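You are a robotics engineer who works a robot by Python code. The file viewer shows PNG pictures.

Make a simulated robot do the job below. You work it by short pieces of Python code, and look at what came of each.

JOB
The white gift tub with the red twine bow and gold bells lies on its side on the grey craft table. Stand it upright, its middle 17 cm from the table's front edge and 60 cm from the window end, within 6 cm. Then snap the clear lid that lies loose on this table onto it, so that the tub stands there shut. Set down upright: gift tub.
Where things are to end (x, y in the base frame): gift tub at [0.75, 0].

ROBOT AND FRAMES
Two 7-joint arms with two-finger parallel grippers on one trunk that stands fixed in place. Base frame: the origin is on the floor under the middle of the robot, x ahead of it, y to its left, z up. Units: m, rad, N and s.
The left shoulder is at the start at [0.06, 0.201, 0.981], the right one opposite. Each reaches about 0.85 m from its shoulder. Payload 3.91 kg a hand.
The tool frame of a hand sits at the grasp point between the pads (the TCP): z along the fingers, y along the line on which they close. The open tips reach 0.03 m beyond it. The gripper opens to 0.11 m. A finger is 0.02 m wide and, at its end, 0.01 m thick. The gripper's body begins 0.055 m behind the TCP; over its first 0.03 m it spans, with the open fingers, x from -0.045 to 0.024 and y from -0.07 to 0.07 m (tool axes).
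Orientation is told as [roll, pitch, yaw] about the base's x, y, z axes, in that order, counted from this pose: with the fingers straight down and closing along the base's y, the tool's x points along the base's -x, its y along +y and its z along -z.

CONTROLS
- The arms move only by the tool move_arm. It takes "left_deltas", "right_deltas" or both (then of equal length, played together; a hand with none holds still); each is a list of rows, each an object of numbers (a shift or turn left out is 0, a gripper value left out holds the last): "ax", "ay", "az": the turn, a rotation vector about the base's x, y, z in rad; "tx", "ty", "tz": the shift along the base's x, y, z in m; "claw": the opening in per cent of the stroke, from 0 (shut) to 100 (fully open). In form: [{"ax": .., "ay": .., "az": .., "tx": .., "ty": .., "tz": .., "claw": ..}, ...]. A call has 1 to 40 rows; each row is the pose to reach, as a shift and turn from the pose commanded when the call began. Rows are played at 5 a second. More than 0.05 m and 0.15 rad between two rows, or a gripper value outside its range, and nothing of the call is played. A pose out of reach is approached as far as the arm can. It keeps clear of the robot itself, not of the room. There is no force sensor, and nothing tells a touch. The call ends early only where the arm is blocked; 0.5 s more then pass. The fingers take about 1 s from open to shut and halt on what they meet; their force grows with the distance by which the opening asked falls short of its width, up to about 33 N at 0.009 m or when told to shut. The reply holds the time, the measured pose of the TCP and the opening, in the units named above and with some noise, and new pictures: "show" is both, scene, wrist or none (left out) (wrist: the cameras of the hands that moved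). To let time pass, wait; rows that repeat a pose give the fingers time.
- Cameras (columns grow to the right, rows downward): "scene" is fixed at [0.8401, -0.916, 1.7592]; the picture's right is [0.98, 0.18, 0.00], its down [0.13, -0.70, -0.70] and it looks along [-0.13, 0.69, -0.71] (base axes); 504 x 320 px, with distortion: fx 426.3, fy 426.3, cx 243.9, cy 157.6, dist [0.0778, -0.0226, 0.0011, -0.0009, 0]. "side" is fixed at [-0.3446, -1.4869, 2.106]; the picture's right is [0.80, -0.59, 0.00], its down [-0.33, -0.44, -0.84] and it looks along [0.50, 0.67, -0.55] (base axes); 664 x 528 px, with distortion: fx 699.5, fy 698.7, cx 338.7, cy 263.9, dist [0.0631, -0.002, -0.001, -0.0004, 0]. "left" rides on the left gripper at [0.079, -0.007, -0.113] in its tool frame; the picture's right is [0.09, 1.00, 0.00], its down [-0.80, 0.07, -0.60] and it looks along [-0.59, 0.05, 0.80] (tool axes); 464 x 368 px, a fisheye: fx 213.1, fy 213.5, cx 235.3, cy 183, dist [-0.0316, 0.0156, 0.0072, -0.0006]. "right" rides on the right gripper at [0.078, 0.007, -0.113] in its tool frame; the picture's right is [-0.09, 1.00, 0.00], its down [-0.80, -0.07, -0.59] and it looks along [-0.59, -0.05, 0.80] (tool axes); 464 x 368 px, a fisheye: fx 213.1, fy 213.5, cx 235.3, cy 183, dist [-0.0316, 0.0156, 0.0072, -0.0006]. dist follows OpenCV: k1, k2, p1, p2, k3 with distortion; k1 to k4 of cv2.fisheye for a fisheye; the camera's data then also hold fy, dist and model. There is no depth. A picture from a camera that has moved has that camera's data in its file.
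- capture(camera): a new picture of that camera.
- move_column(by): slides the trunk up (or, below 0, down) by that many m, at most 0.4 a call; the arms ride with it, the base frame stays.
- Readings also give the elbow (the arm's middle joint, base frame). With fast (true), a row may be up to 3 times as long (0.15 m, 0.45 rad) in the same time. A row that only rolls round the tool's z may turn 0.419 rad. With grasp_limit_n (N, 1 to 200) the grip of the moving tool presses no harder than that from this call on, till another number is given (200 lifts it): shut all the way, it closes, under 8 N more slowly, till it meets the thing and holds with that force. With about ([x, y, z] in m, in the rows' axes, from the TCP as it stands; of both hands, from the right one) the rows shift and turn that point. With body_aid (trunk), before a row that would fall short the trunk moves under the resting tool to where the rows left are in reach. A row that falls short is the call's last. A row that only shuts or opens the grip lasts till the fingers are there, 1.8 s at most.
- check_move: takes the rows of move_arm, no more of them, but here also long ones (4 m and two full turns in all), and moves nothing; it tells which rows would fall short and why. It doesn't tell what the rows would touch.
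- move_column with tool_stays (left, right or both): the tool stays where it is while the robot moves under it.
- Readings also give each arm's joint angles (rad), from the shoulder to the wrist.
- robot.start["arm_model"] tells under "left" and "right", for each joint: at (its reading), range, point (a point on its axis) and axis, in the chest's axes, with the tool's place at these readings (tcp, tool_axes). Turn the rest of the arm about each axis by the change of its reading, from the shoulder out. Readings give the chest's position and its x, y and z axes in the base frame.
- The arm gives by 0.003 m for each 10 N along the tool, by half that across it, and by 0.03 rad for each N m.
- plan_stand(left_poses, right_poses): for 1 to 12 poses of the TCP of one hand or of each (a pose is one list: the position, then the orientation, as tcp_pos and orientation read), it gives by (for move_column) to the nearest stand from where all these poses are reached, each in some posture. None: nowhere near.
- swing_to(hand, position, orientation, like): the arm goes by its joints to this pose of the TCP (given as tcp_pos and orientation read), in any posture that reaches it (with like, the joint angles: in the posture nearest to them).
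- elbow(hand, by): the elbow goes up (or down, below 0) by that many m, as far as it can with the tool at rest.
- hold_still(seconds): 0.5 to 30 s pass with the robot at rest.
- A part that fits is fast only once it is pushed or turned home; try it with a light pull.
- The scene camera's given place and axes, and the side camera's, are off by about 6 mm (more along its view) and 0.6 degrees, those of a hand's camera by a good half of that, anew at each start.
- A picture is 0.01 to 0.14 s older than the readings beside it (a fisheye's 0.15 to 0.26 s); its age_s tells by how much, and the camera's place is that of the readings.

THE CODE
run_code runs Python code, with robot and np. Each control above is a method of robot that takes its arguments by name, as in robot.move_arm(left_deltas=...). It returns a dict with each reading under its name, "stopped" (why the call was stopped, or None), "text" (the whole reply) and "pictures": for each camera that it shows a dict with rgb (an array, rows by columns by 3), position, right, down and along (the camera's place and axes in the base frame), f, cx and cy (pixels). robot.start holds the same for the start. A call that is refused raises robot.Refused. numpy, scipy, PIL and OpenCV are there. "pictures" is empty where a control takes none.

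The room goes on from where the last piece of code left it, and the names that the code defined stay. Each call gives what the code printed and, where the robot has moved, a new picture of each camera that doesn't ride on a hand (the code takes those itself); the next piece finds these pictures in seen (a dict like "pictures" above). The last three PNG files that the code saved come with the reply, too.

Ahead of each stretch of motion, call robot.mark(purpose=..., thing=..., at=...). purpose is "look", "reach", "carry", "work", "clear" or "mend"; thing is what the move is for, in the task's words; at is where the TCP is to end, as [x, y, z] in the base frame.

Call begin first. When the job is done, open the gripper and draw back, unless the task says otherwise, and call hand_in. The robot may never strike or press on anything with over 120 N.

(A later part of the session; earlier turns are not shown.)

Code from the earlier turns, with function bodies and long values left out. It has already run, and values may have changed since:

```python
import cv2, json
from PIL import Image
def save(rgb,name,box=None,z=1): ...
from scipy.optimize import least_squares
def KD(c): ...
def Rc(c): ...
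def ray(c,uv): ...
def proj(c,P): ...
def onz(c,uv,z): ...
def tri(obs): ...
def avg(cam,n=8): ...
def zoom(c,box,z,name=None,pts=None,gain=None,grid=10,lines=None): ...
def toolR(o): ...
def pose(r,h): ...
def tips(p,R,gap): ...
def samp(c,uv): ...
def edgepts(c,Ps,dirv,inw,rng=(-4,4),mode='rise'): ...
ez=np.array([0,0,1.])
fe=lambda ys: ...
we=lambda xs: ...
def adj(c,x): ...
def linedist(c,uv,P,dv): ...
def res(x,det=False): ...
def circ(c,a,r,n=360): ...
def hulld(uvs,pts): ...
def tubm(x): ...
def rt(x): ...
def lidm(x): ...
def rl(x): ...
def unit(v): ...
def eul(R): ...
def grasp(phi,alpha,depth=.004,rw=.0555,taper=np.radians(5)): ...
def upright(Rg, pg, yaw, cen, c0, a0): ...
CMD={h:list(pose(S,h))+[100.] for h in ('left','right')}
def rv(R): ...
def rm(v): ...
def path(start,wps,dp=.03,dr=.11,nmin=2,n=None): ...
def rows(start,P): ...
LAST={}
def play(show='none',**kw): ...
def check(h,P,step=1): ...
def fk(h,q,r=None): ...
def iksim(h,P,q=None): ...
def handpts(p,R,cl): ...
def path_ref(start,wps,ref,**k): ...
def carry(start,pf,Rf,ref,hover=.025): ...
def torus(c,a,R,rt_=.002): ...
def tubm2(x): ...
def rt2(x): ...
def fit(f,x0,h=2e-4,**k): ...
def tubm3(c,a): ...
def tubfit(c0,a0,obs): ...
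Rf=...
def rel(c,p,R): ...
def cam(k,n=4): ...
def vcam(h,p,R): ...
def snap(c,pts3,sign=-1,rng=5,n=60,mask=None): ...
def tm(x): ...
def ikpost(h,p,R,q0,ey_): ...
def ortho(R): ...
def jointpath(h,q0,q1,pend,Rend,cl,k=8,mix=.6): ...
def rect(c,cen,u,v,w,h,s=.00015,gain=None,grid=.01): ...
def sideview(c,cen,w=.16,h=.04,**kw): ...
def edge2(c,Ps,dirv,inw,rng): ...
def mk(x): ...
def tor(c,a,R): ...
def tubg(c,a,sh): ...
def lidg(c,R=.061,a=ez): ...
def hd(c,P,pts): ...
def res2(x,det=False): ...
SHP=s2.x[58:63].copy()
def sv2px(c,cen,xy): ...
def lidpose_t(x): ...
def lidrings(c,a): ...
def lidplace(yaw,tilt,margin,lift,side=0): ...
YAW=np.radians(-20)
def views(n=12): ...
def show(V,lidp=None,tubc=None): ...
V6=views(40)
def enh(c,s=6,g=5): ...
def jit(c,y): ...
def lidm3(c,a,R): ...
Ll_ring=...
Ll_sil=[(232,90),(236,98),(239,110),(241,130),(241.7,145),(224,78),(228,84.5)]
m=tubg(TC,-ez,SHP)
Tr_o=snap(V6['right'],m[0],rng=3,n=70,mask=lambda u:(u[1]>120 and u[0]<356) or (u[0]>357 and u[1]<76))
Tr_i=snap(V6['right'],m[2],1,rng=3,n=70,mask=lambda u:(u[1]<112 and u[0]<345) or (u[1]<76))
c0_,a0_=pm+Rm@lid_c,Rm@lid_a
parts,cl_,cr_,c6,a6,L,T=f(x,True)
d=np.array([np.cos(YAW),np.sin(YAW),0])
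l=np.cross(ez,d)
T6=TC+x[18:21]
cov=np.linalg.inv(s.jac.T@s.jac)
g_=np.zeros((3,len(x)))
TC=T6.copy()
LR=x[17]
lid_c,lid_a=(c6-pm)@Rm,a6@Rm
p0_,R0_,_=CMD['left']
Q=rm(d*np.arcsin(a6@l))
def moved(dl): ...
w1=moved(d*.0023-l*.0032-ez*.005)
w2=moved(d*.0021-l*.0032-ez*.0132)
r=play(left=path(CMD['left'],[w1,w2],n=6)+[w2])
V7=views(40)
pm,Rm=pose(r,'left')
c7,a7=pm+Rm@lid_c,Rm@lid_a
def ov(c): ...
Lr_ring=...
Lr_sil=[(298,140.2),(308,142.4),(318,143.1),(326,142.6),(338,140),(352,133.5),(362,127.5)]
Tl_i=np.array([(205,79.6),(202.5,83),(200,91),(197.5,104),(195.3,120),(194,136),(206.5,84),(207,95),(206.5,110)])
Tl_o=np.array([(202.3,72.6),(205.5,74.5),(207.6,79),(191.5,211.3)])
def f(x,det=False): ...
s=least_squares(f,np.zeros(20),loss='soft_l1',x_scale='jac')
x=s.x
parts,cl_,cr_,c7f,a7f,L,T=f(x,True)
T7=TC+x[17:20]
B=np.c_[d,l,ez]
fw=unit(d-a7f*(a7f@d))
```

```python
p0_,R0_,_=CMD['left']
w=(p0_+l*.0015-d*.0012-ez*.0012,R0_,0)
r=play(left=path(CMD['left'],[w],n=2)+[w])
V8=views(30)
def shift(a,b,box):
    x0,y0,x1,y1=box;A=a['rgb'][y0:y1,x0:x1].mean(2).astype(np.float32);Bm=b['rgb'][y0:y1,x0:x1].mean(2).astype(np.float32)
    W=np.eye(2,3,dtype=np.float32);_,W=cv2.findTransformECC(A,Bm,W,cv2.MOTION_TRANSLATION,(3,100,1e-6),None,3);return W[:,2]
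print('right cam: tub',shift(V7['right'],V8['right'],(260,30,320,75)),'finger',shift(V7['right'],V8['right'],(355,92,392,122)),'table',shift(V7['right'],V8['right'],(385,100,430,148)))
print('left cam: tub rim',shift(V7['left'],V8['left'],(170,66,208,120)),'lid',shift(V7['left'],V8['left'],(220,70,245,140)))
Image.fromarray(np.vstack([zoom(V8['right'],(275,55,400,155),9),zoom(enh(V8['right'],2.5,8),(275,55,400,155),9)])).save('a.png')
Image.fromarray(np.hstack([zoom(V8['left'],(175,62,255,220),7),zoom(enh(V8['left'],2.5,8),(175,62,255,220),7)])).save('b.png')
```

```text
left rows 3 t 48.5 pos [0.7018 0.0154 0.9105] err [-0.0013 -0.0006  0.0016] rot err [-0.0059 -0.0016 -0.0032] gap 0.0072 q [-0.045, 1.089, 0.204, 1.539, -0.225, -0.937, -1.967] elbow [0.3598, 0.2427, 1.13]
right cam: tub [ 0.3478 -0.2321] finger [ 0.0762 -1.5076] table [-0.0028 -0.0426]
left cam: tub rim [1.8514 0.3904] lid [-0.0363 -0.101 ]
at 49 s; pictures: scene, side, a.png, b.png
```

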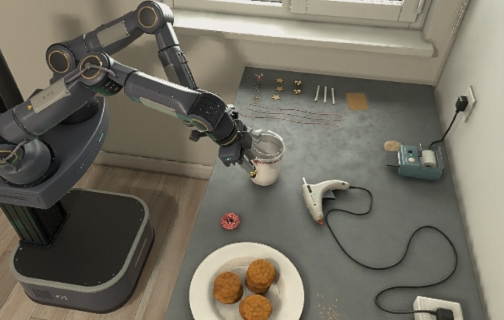

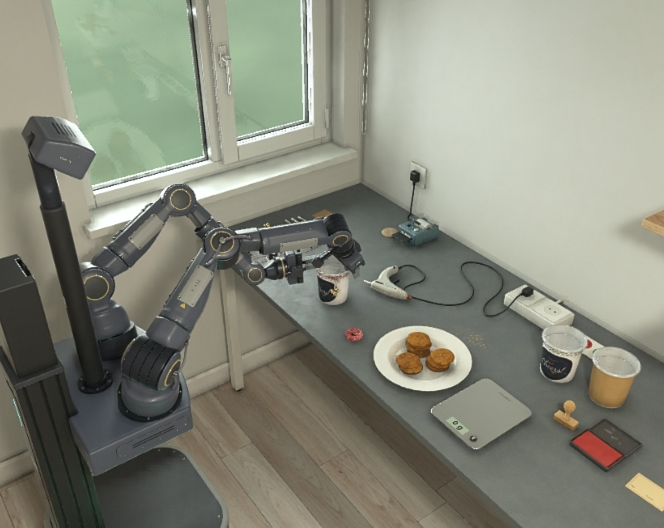

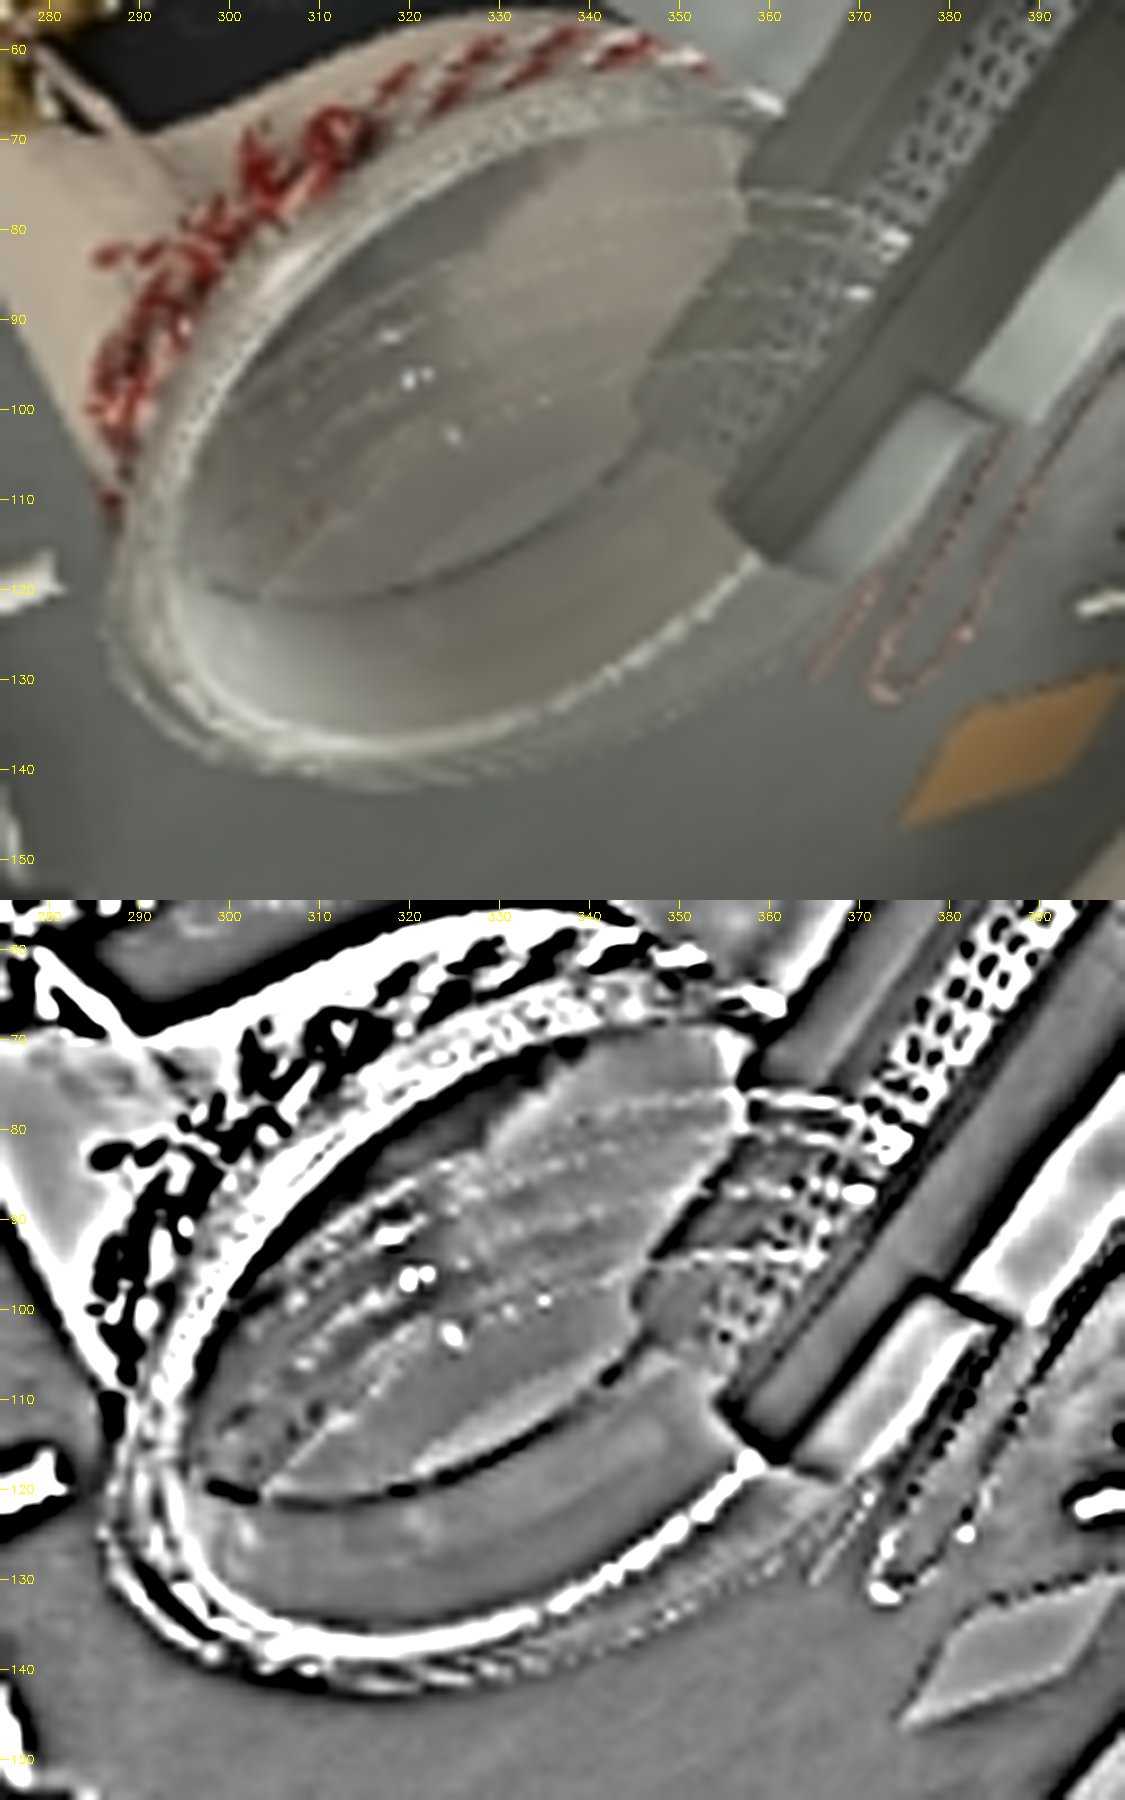

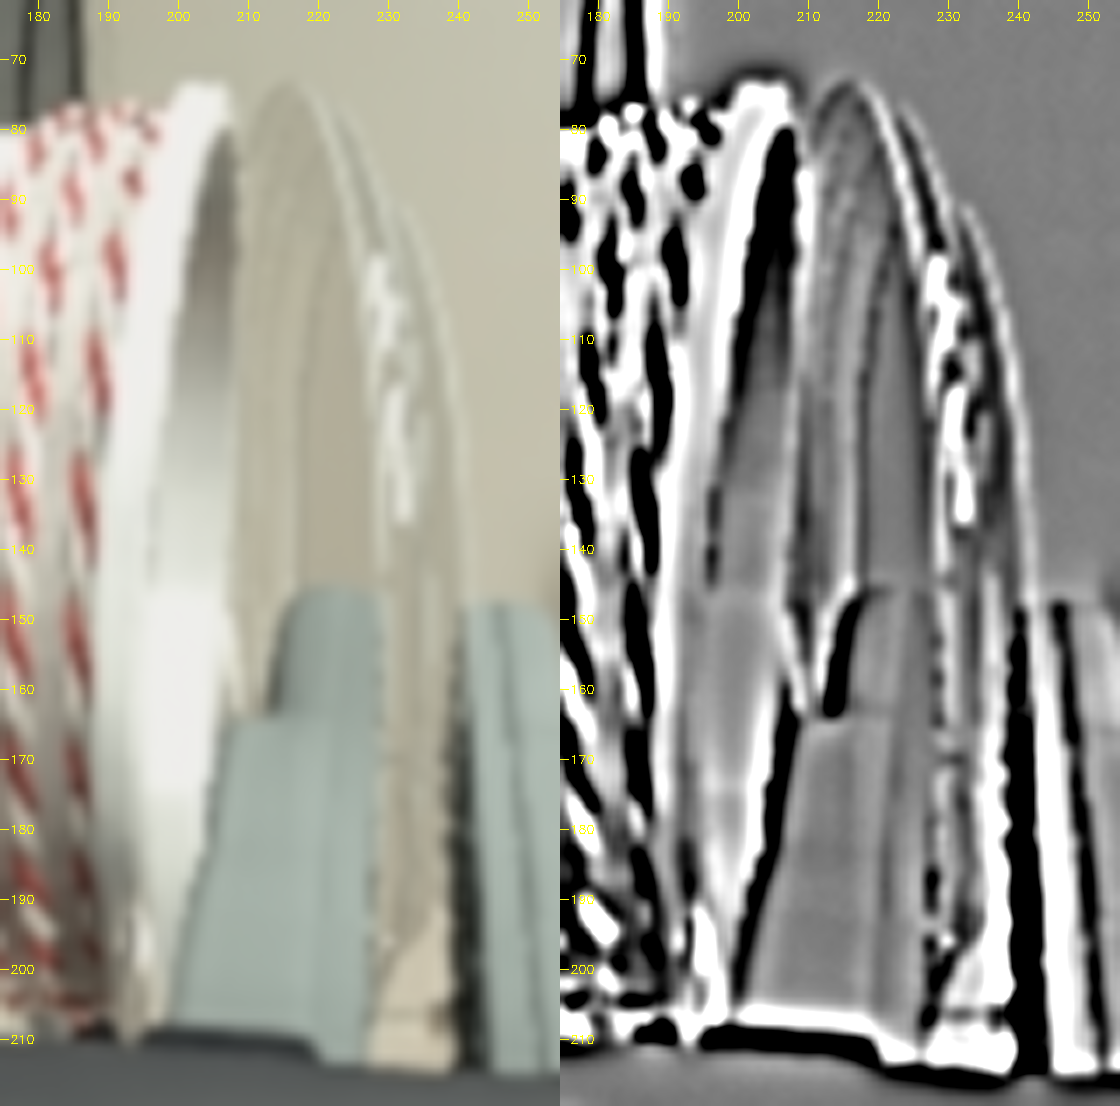

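```python
p0_,R0_,_=CMD['left'];pRel=p0_.copy()
robot.mark(purpose='clear',thing='clear lid',at=[float(v) for v in p0_-d*.09])
o=(p0_+ez*.001,R0_,11)
P=[o,o]+path(o,[(p0_-d*.024+ez*.0008,R0_,11)],n=7)
r=play(left=P)
V9=views(30)
print('right cam: tub',shift(V8['right'],V9['right'],(260,30,320,75)),'table',shift(V8['right'],V9['right'],(392,110,430,148)))
Image.fromarray(np.vstack([zoom(V9['right'],(275,55,400,155),9),zoom(enh(V9['right'],2.5,8),(275,55,400,155),9)])).save('a.png')
Image.fromarray(np.hstack([zoom(V9['left'],(175,62,255,220),7),zoom(enh(V9['left'],2.5,8),(175,62,255,220),7)])).save('b.png')
```

```text
left rows 9 t 50.7 pos [0.6806 0.0241 0.9088] err [ 0.0001 -0.0002 -0.0009] rot err [-0.0059 -0.0016 -0.0032] gap 0.0124 q [-0.033, 1.049, 0.197, 1.641, -0.227, -0.997, -1.969] elbow [0.3524, 0.2509, 1.1396]
right cam: tub [-0.0273 -0.2799] table [0.0076 0.0251]
at 51 s; pictures: scene, side, a.png, b.png
```

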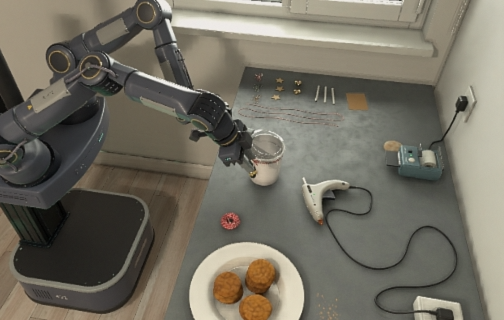

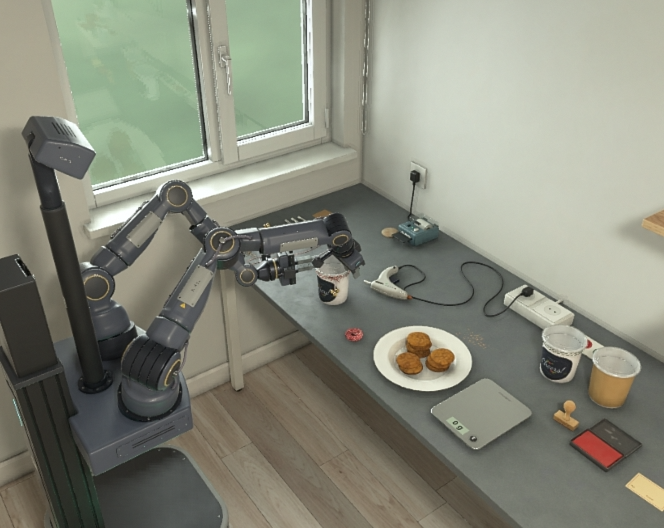

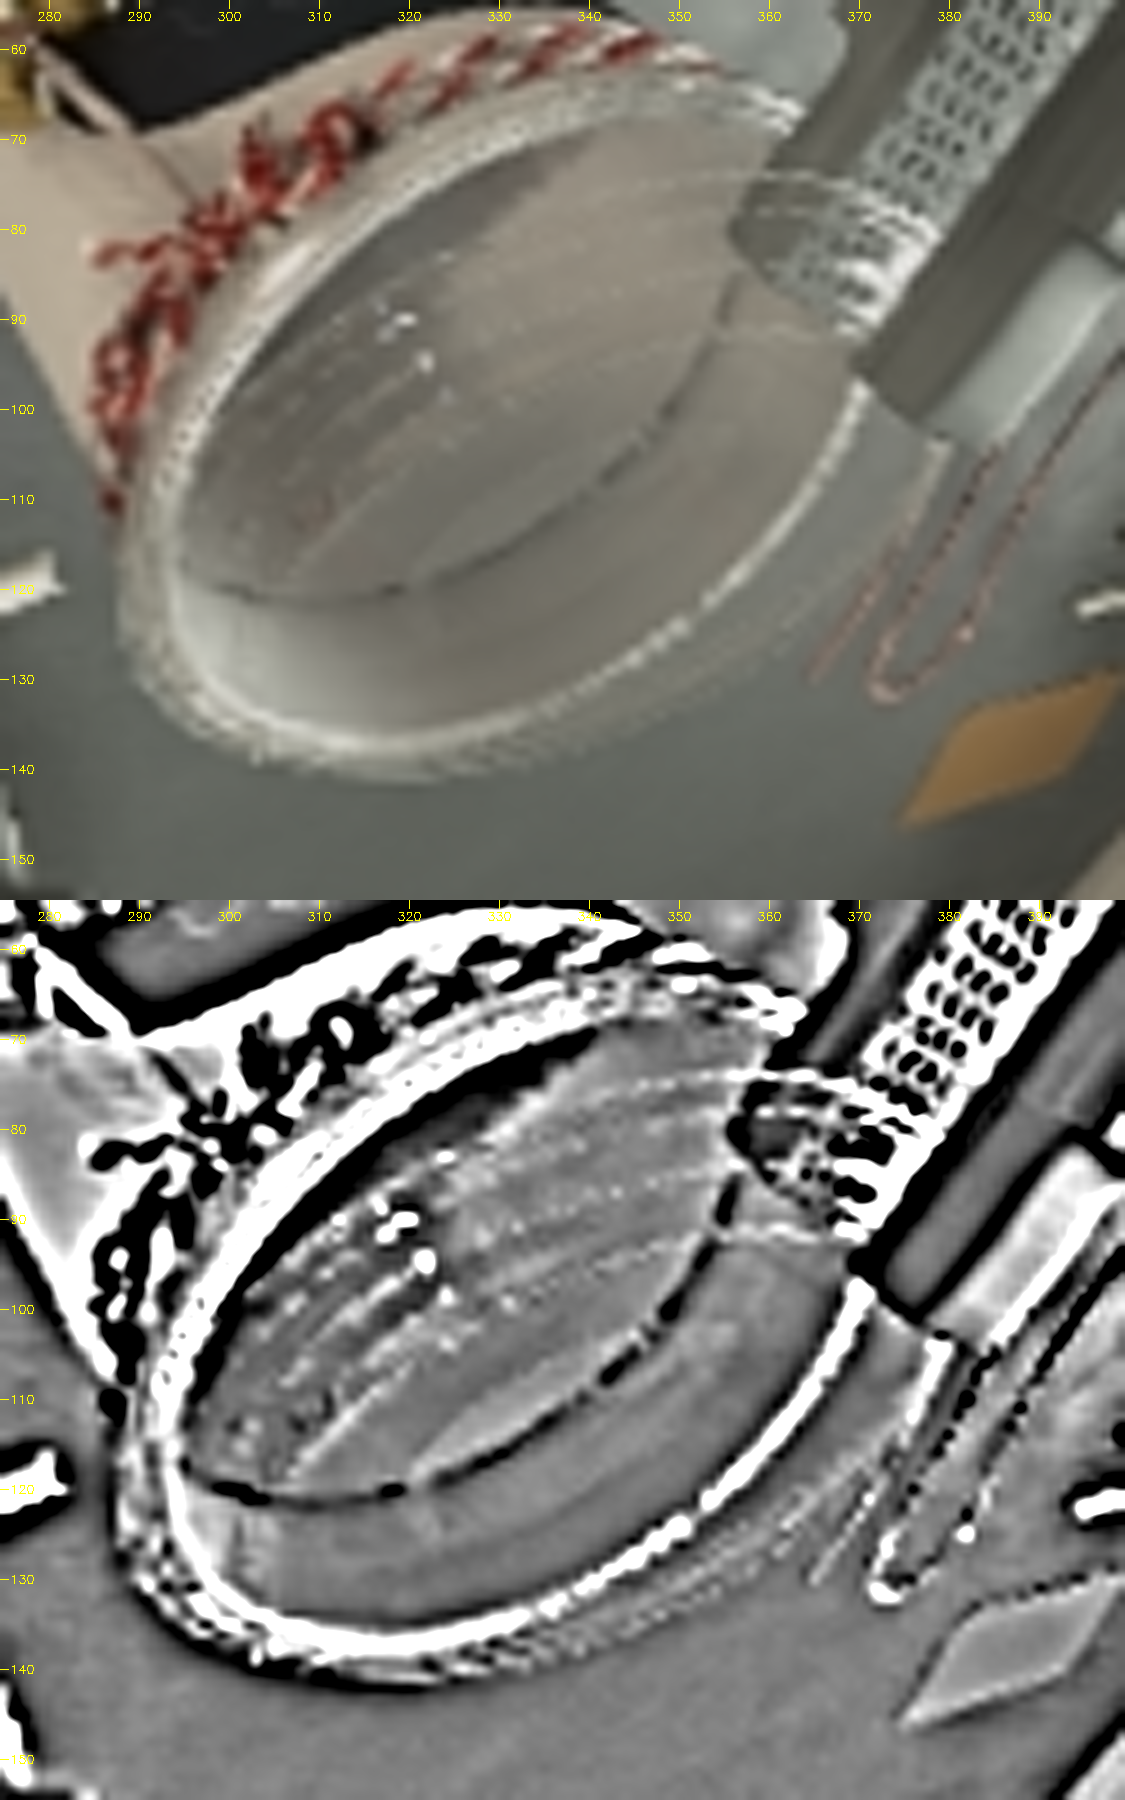

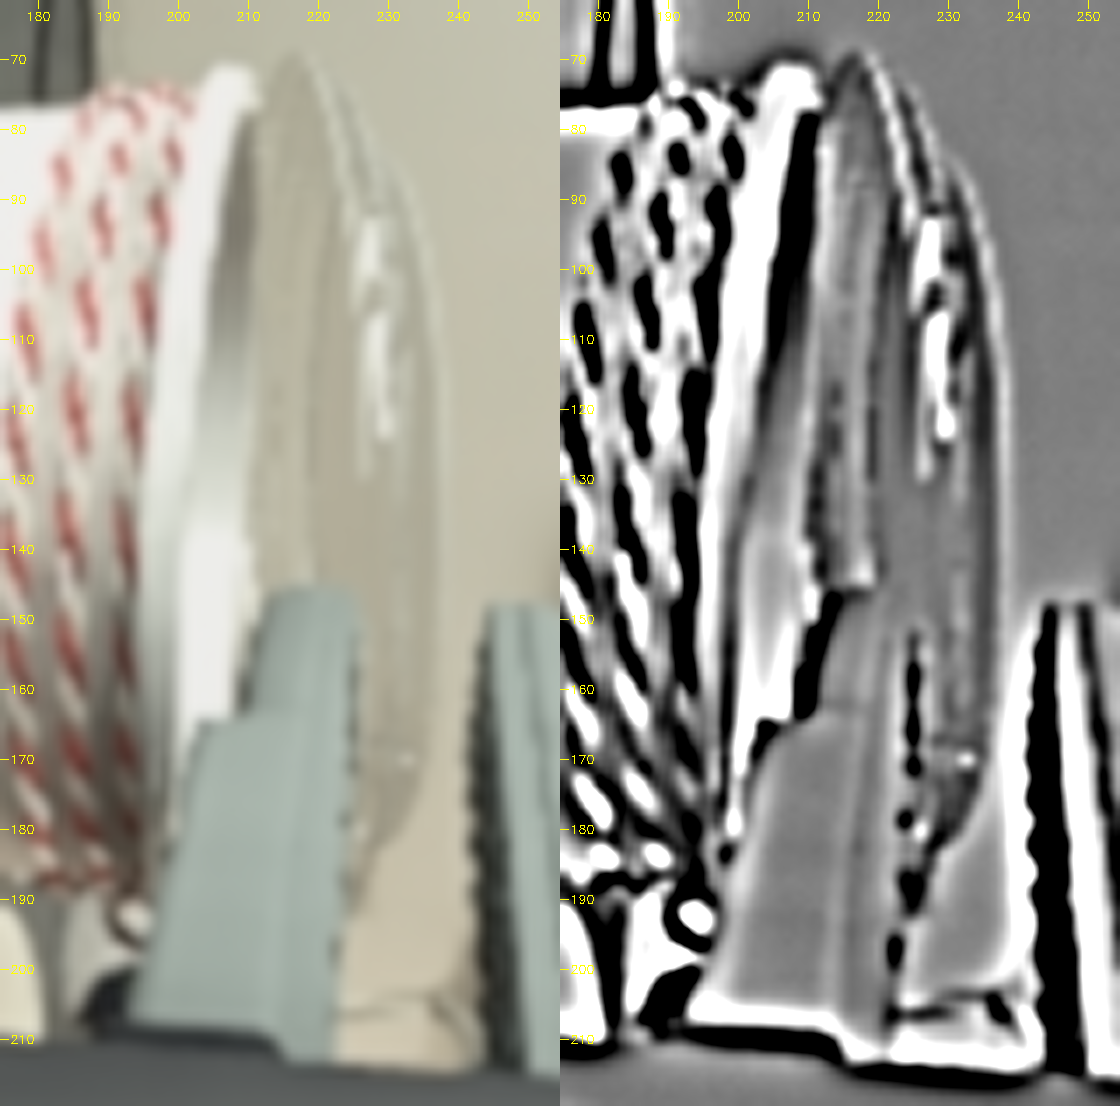

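```python
def relfit(V,c0,a0,Lr_ring,Lr_sil,Ll_ring,Ll_sil,Tl_o,Tl_i,Tr_o,Tr_i,lb=(175,62,255,220)):
    def f(x,det=False):
        cl=jit(V['left'],x[:6]);cr=jit(V['right'],x[6:12]);c_=c0+x[12:15];a_=unit(a0+np.r_[x[15:17],0]);L=lidm3(c_,a_,LR)
        T=tubg(TC+x[17:20],-ez,SHP)
        parts=[hd(cc_,M_,p_) for cc_,M_,p_ in [(cr,L[0],Lr_ring),(cr,L[1],Lr_sil),(cl,L[0],Ll_ring),(cl,L[1],Ll_sil),(cr,T[0],Tr_o),(cr,T[2],Tr_i),(cl,T[0],Tl_o),(cl,T[2],Tl_i)] if len(p_)]
        if det:return parts,cl,cr,c_,a_,L,T
        return np.r_[np.concatenate(parts)/.6,x[:12]/np.tile([.002]*3+[.006]*3,2),x[17:20]/.001]
    x=least_squares(f,np.zeros(20),loss='soft_l1',x_scale='jac').x
    parts,cl_,cr_,cf,af,L,T=f(x,True)
    for p_ in parts:print(np.round(p_,1))
    Tf=TC+x[17:20];print('lid-tub',(cf-Tf)@B,'tilt',np.degrees(np.arcsin(af@B[:,:2])),'tub',Tf)
    fw=unit(d-af*(af@d));print('far inner skirt',(cf+fw*.058-Tf)@B,'near',(cf-fw*.058-Tf)@B)
    zoom(cr_,(275,55,400,155),9,'a.png',lines=[(proj(cr_,L[1][::3]),(0,255,0)),(proj(cr_,np.vstack([T[0][::2],T[2][::2]])),(255,0,0))])
    zoom(cl_,lb,7,'b.png',lines=[(proj(cl_,L[1][::3]),(0,255,0)),(proj(cl_,np.vstack([T[0][::2],T[2][::2]])),(255,0,0))])
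    return cf,af,Tf,cl_,cr_
T=tubg(TC,-ez,SHP)
Tr_i9=snap(V9['right'],T[2],1,rng=3,n=70,mask=lambda u:(u[1]<98 and u[0]<343))
Tr_o9=snap(V9['right'],T[0],rng=2.5,n=70,mask=lambda u:(u[1]>100 and u[0]>335))
o9=relfit(V9,c7f,a7f,[(368,75.5),(360,73.8),(352,74),(342,76),(332,79.3),(322,83.5),(312,89.3),(303,96.5),(287.6,123),(289,130),(293,134.8)],[(303,139.4),(312,140.7),(322,141),(334,139),(346,134.8),(358,128),(368,120.5),(380,104)],
 [(217,69),(214.5,72),(212,78),(219.5,71),(222.5,79),(224.5,90),(226,110),(226.5,128)],[(231.5,85),(235,94),(237.5,110),(238.3,130),(237.5,155),(235,172),(231,180)],[(207.5,70.3),(210.5,72)],[(210,77.7),(207,82),(205,95),(202.5,113),(200.5,135),(211.5,90),(211,105)],Tr_o9,Tr_i9)
```

```text
[ 0.4 -0.1 -0.1  0.1  0.2 -0.  -0.2 -0.   0.4  0.  -0.4]
[ 0.9  0.6 -0.2 -0.2 -0.1  0.3  0.1  1.1]
[ 0.3  0.2 -0.3  0.3 -0.  -0.1  0.3  0.5]
[-0.5 -0.7 -0.5 -0.1 -0.1 -0.4  0.7]
[ 0.  -0.1 -0.1  0.  -0.1 -0.2  0.  -0.1 -0.4 -0.2 -0.   0.2  0.2 -0.7]
[-0.2 -0.  -0.  -0.1  0.2  0.2  0.   0.  -0.1 -0.1  0.  -0.1 -0.1 -0.   0.1  0.  -0.3]
[-0.4  0.5]
[ 0.4 -0.1  0.3 -0.  -0.3 -0.3 -0.2]
lid-tub [ 0.0015 -0.0008  0.0073] tilt [10.5279  0.8105] tub [ 0.75   -0.0014  0.8864]
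far inner skirt [ 0.0586 -0.001  -0.0033] near [-0.0555 -0.0007  0.0179]
at 51 s; pictures: a.png, b.png
```

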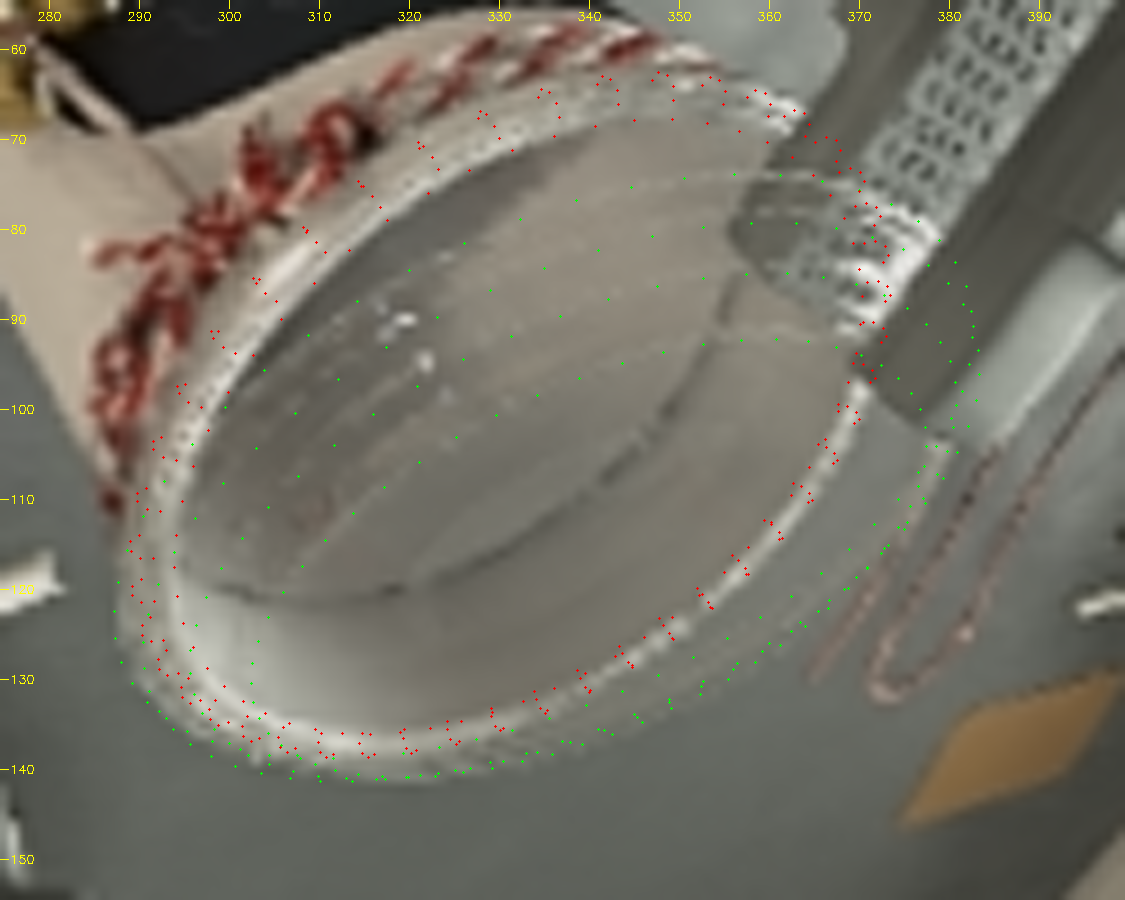

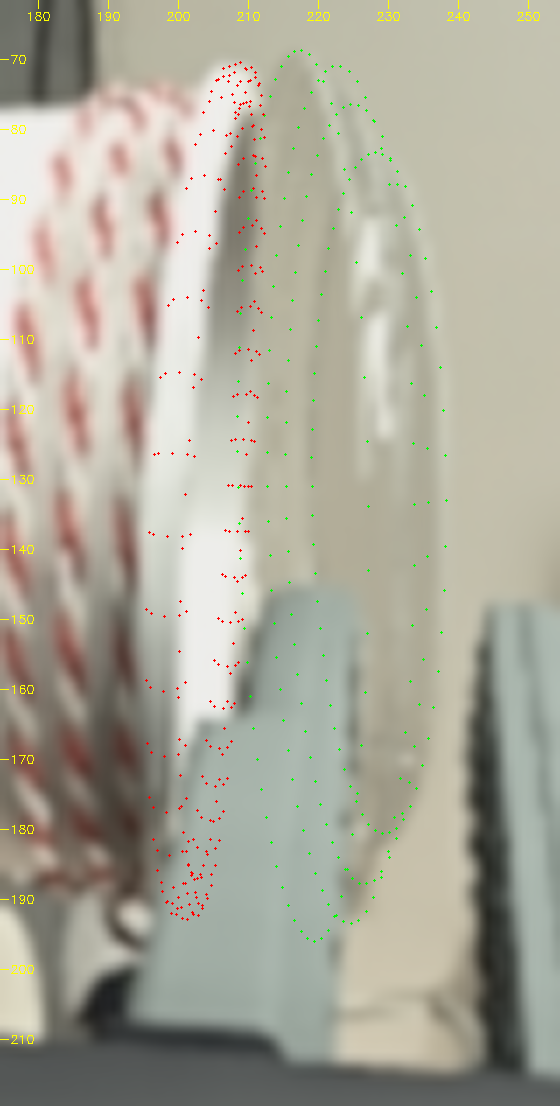

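```python
p0_,R0_,_=CMD['left']
P=path(CMD['left'],[(p0_-d*.006-ez*.0055+l*.0008,R0_,11),(p0_-d*.019-ez*.0075+l*.0008,R0_,11)],n=8)
P+=path(P[-1],[(p0_-d*.06-ez*.012,R0_,11)],n=4)
r=play(left=P)
V10=views(30)
print('right cam: tub',shift(V9['right'],V10['right'],(260,30,320,75)),'table',shift(V9['right'],V10['right'],(392,110,430,148)))
Image.fromarray(np.vstack([zoom(V10['right'],(275,55,400,155),9),zoom(enh(V10['right'],2.5,8),(275,55,400,155),9)])).save('a.png')
Image.fromarray(np.hstack([zoom(V10['left'],(195,55,255,180),9),zoom(enh(V10['left'],2.5,8),(195,55,255,180),9)])).save('b.png')
Image.fromarray(np.vstack([sideview(V10['left'],TC,w=.14,h=.05,s=.0001,gain=(120,250)),sideview(enh(V10['left'],2.5,8),TC,w=.14,h=.05,s=.0001)])).save('c.png')
```

```text
left rows 12 t 53.6 pos [0.6241 0.045  0.8993] err [-0.0001  0.0002  0.0016] rot err [-0.0059 -0.0016 -0.0032] gap 0.0124 q [0.002, 0.99, 0.175, 1.866, -0.251, -1.164, -1.97] elbow [0.3422, 0.2669, 1.1545]
right cam: tub [ 0.0716 -0.0264] table [ 0.0019 -0.0232]
at 54 s; pictures: scene, side, a.png, b.png, c.png
```

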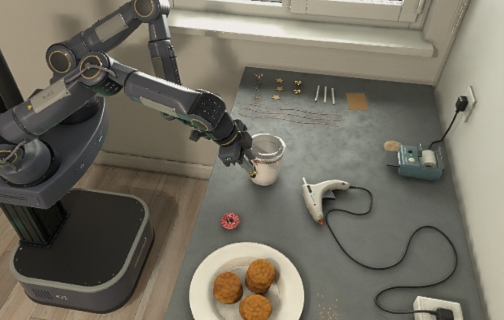

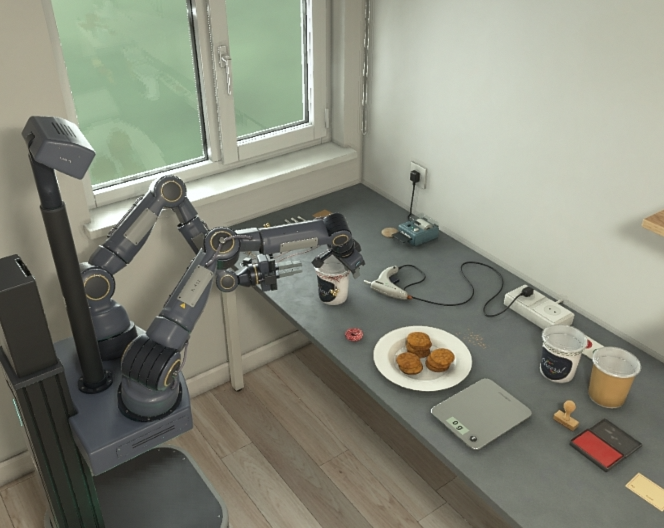

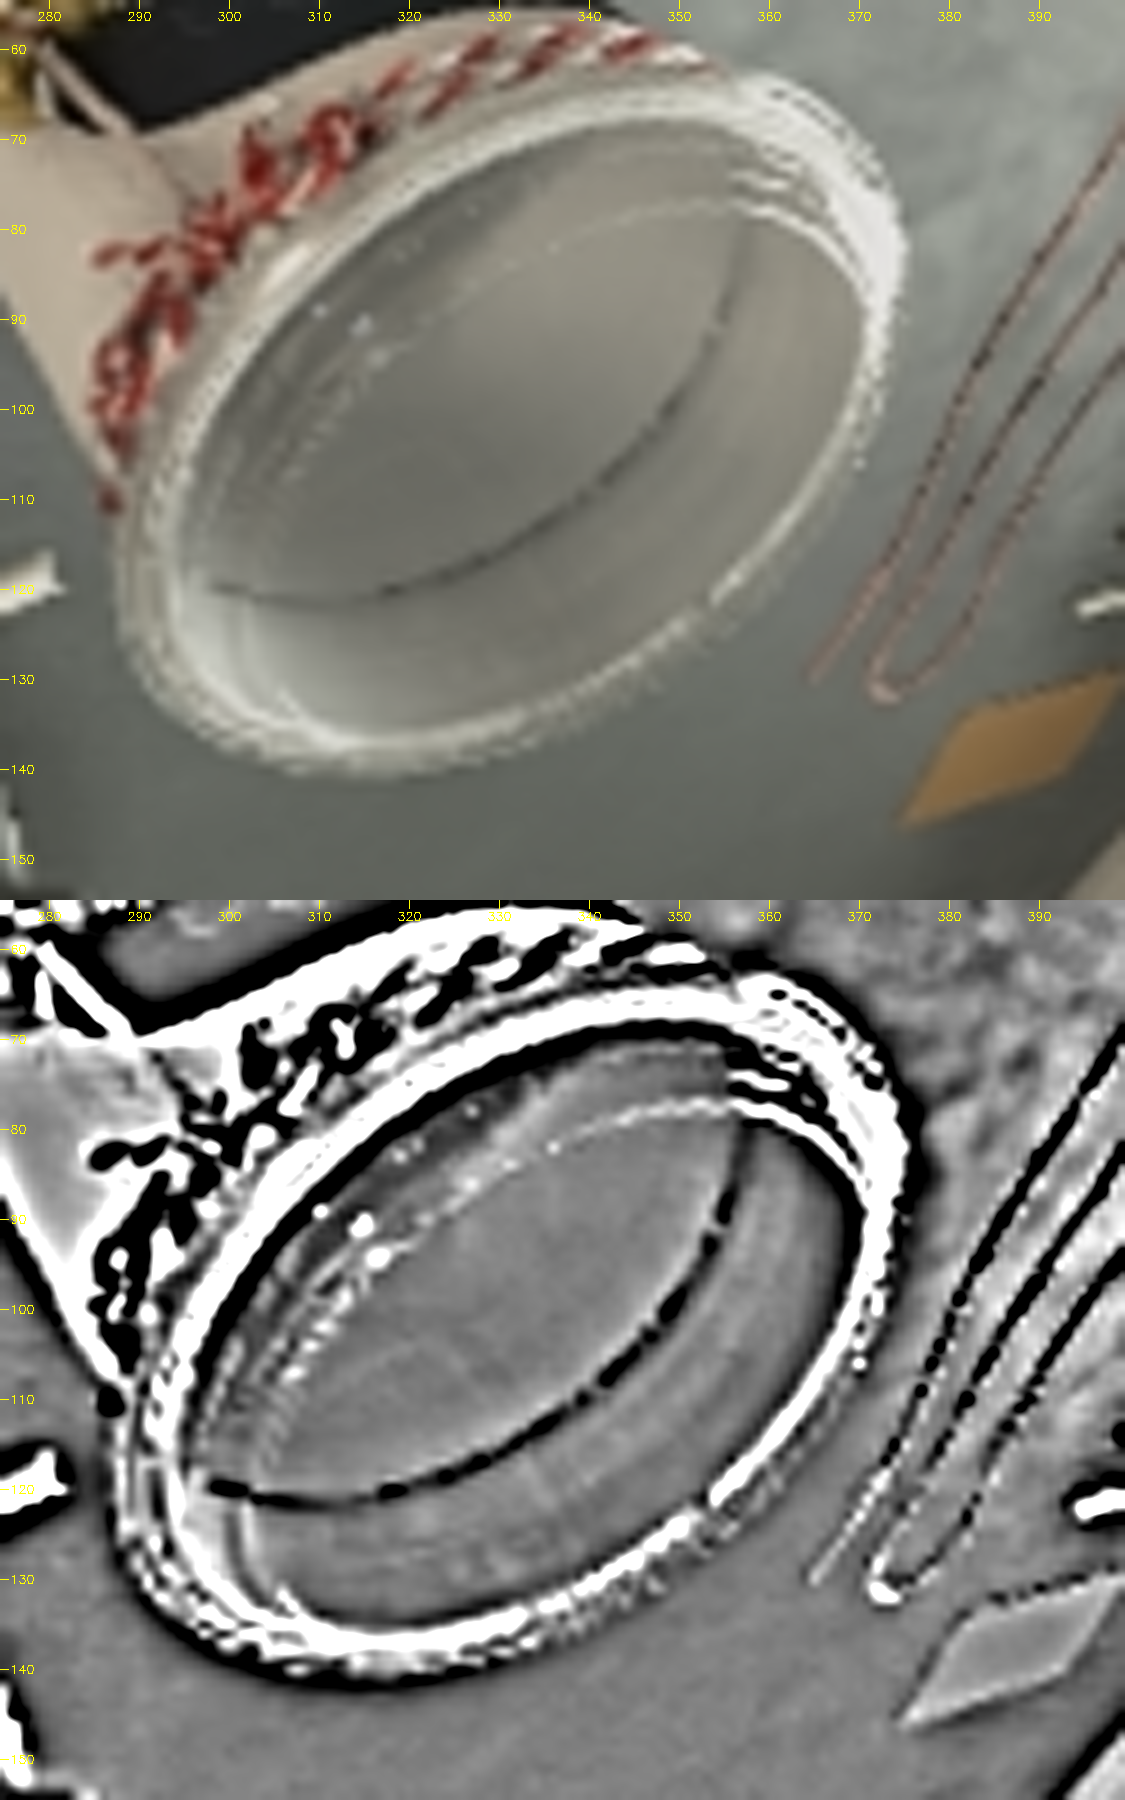

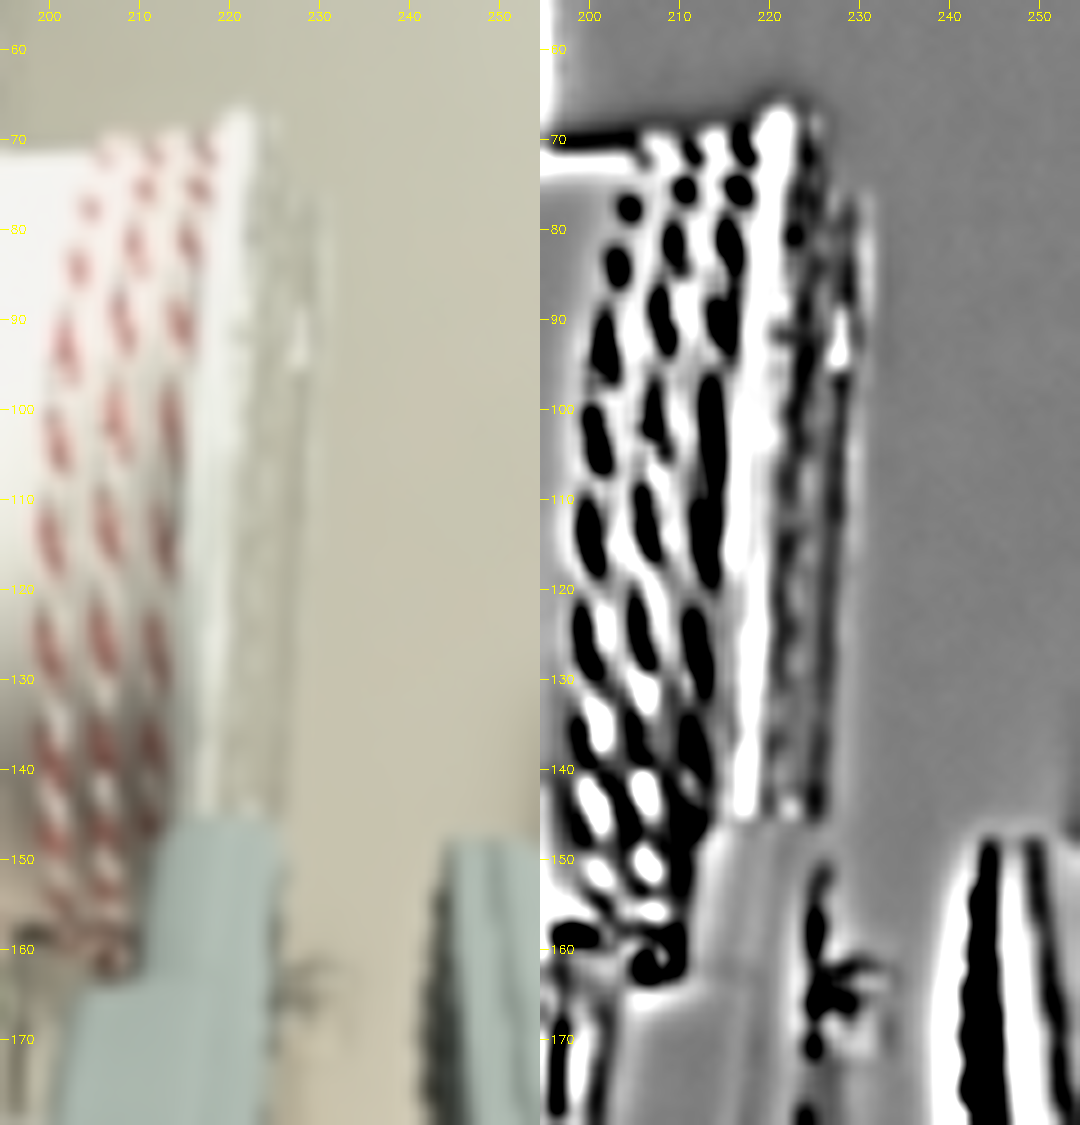

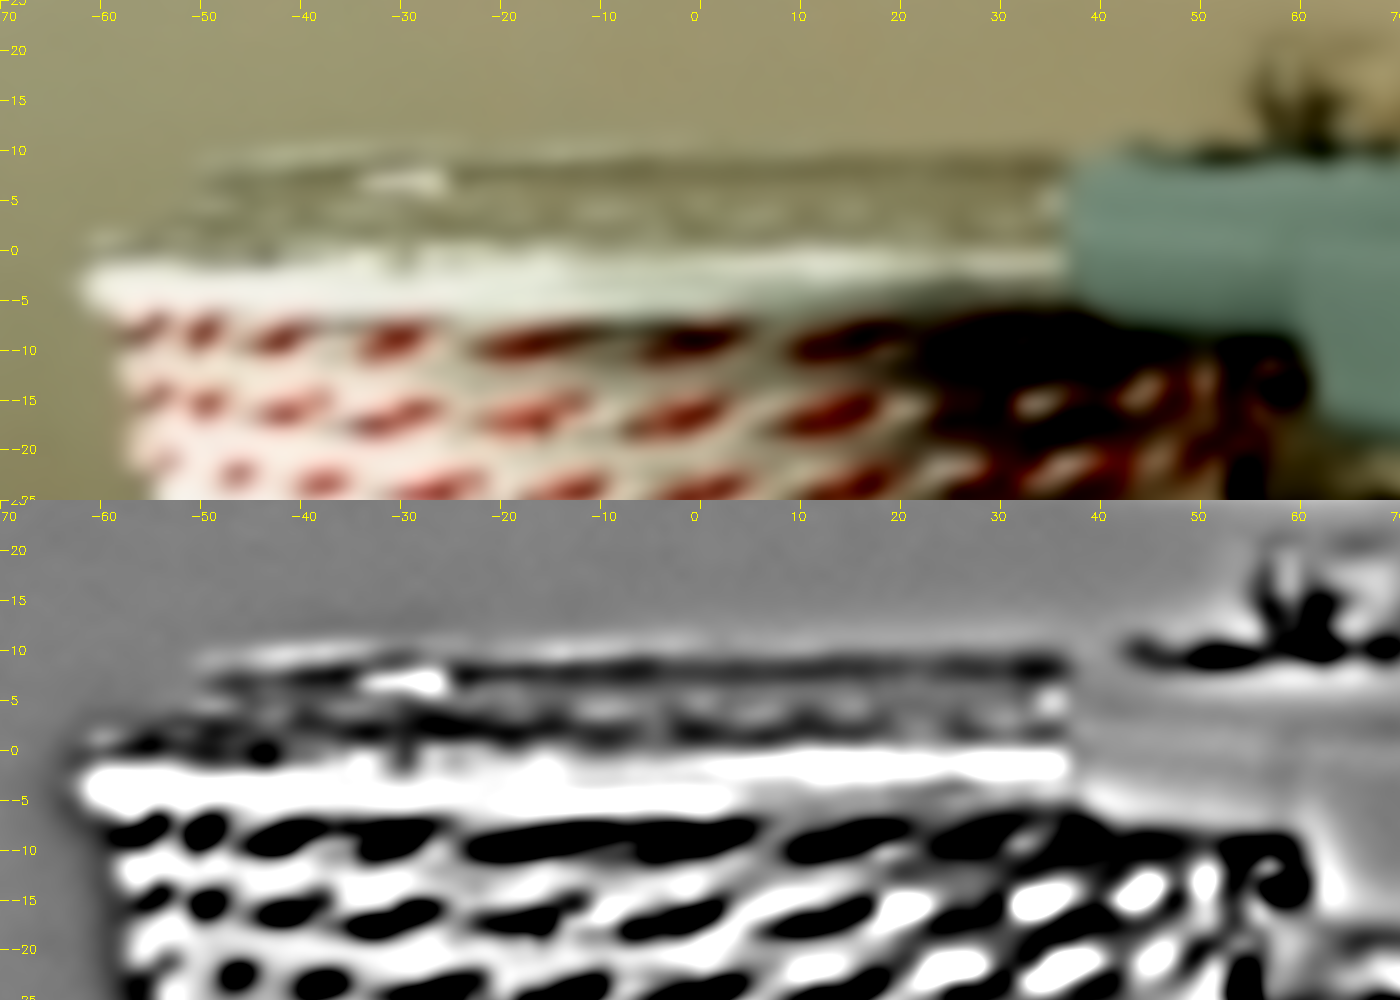

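```python
TC=o9[2].copy()
yw,tl_=np.radians(20),np.radians(30)
zP=np.array([np.sin(tl_)*np.cos(yw),np.sin(tl_)*np.sin(yw),-np.cos(tl_)]);yP=np.array([-np.sin(yw),np.cos(yw),0]);RP=np.c_[np.cross(yP,zP),yP,zP]
tipP=RP@np.array([.01,0,.03]);top=TC+ez*.0105
def give(F): return F*.00015*(-ez+zP*(zP@-ez))
def pressp(F,travel=.003): return (top-tipP-ez*travel+give(F),RP,0)
hov=(top-tipP+ez*.012,RP,0)
P=path(CMD['right'],[(top-tipP+np.array([-.006,-.035,.035]),rm(rv(RP@Rf.T)*.8)@Rf,0),hov],dp=.02)
P2=path(hov,[(top-tipP,RP,0),pressp(30)],n=8)
t=check('right',P+P2);print(t,len(P),np.round(iksim('right',P+P2)[-1][0],2),min(handpts(*w)[:,2].min() for w in P),min(np.linalg.norm(handpts(*w)[:,None]-handpts(*CMD['left'])[None],axis=2).min() for w in P+P2))
assert t=='every row is in reach'
robot.mark(purpose='reach',thing='clear lid',at=[float(v) for v in hov[0]])
r=play(right=P,grasp_limit_n=200)
V11=views(8)
Image.fromarray(np.vstack([sideview(V11['left'],TC+ez*.01,w=.14,h=.07,s=.0001,gain=(30,250))])).save('a.png')
zoom(V11['right'],(120,30,360,220),4,'b.png',pts=proj(V11['right'],np.vstack([circ(TC,ez,.0575,60),top[None]])),grid=20)
```

```text
every row is in reach 10 [-0.6   1.45 -1.45  0.6  -1.9  -1.12  2.75] 0.9088818104270217 0.043670920543072554
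right rows 10 t 55.9 pos [ 0.7447 -0.0032  0.9377] err [ 0.0007  0.0003 -0.0022] rot err [ 0.0035  0.003  -0.0036] gap 0.0003 q [-0.604, 1.415, -1.461, 0.572, -1.911, -1.157, 2.77] elbow [0.3355, -0.0414, 1.091]
at 56 s; pictures: scene, side, a.png, b.png
```

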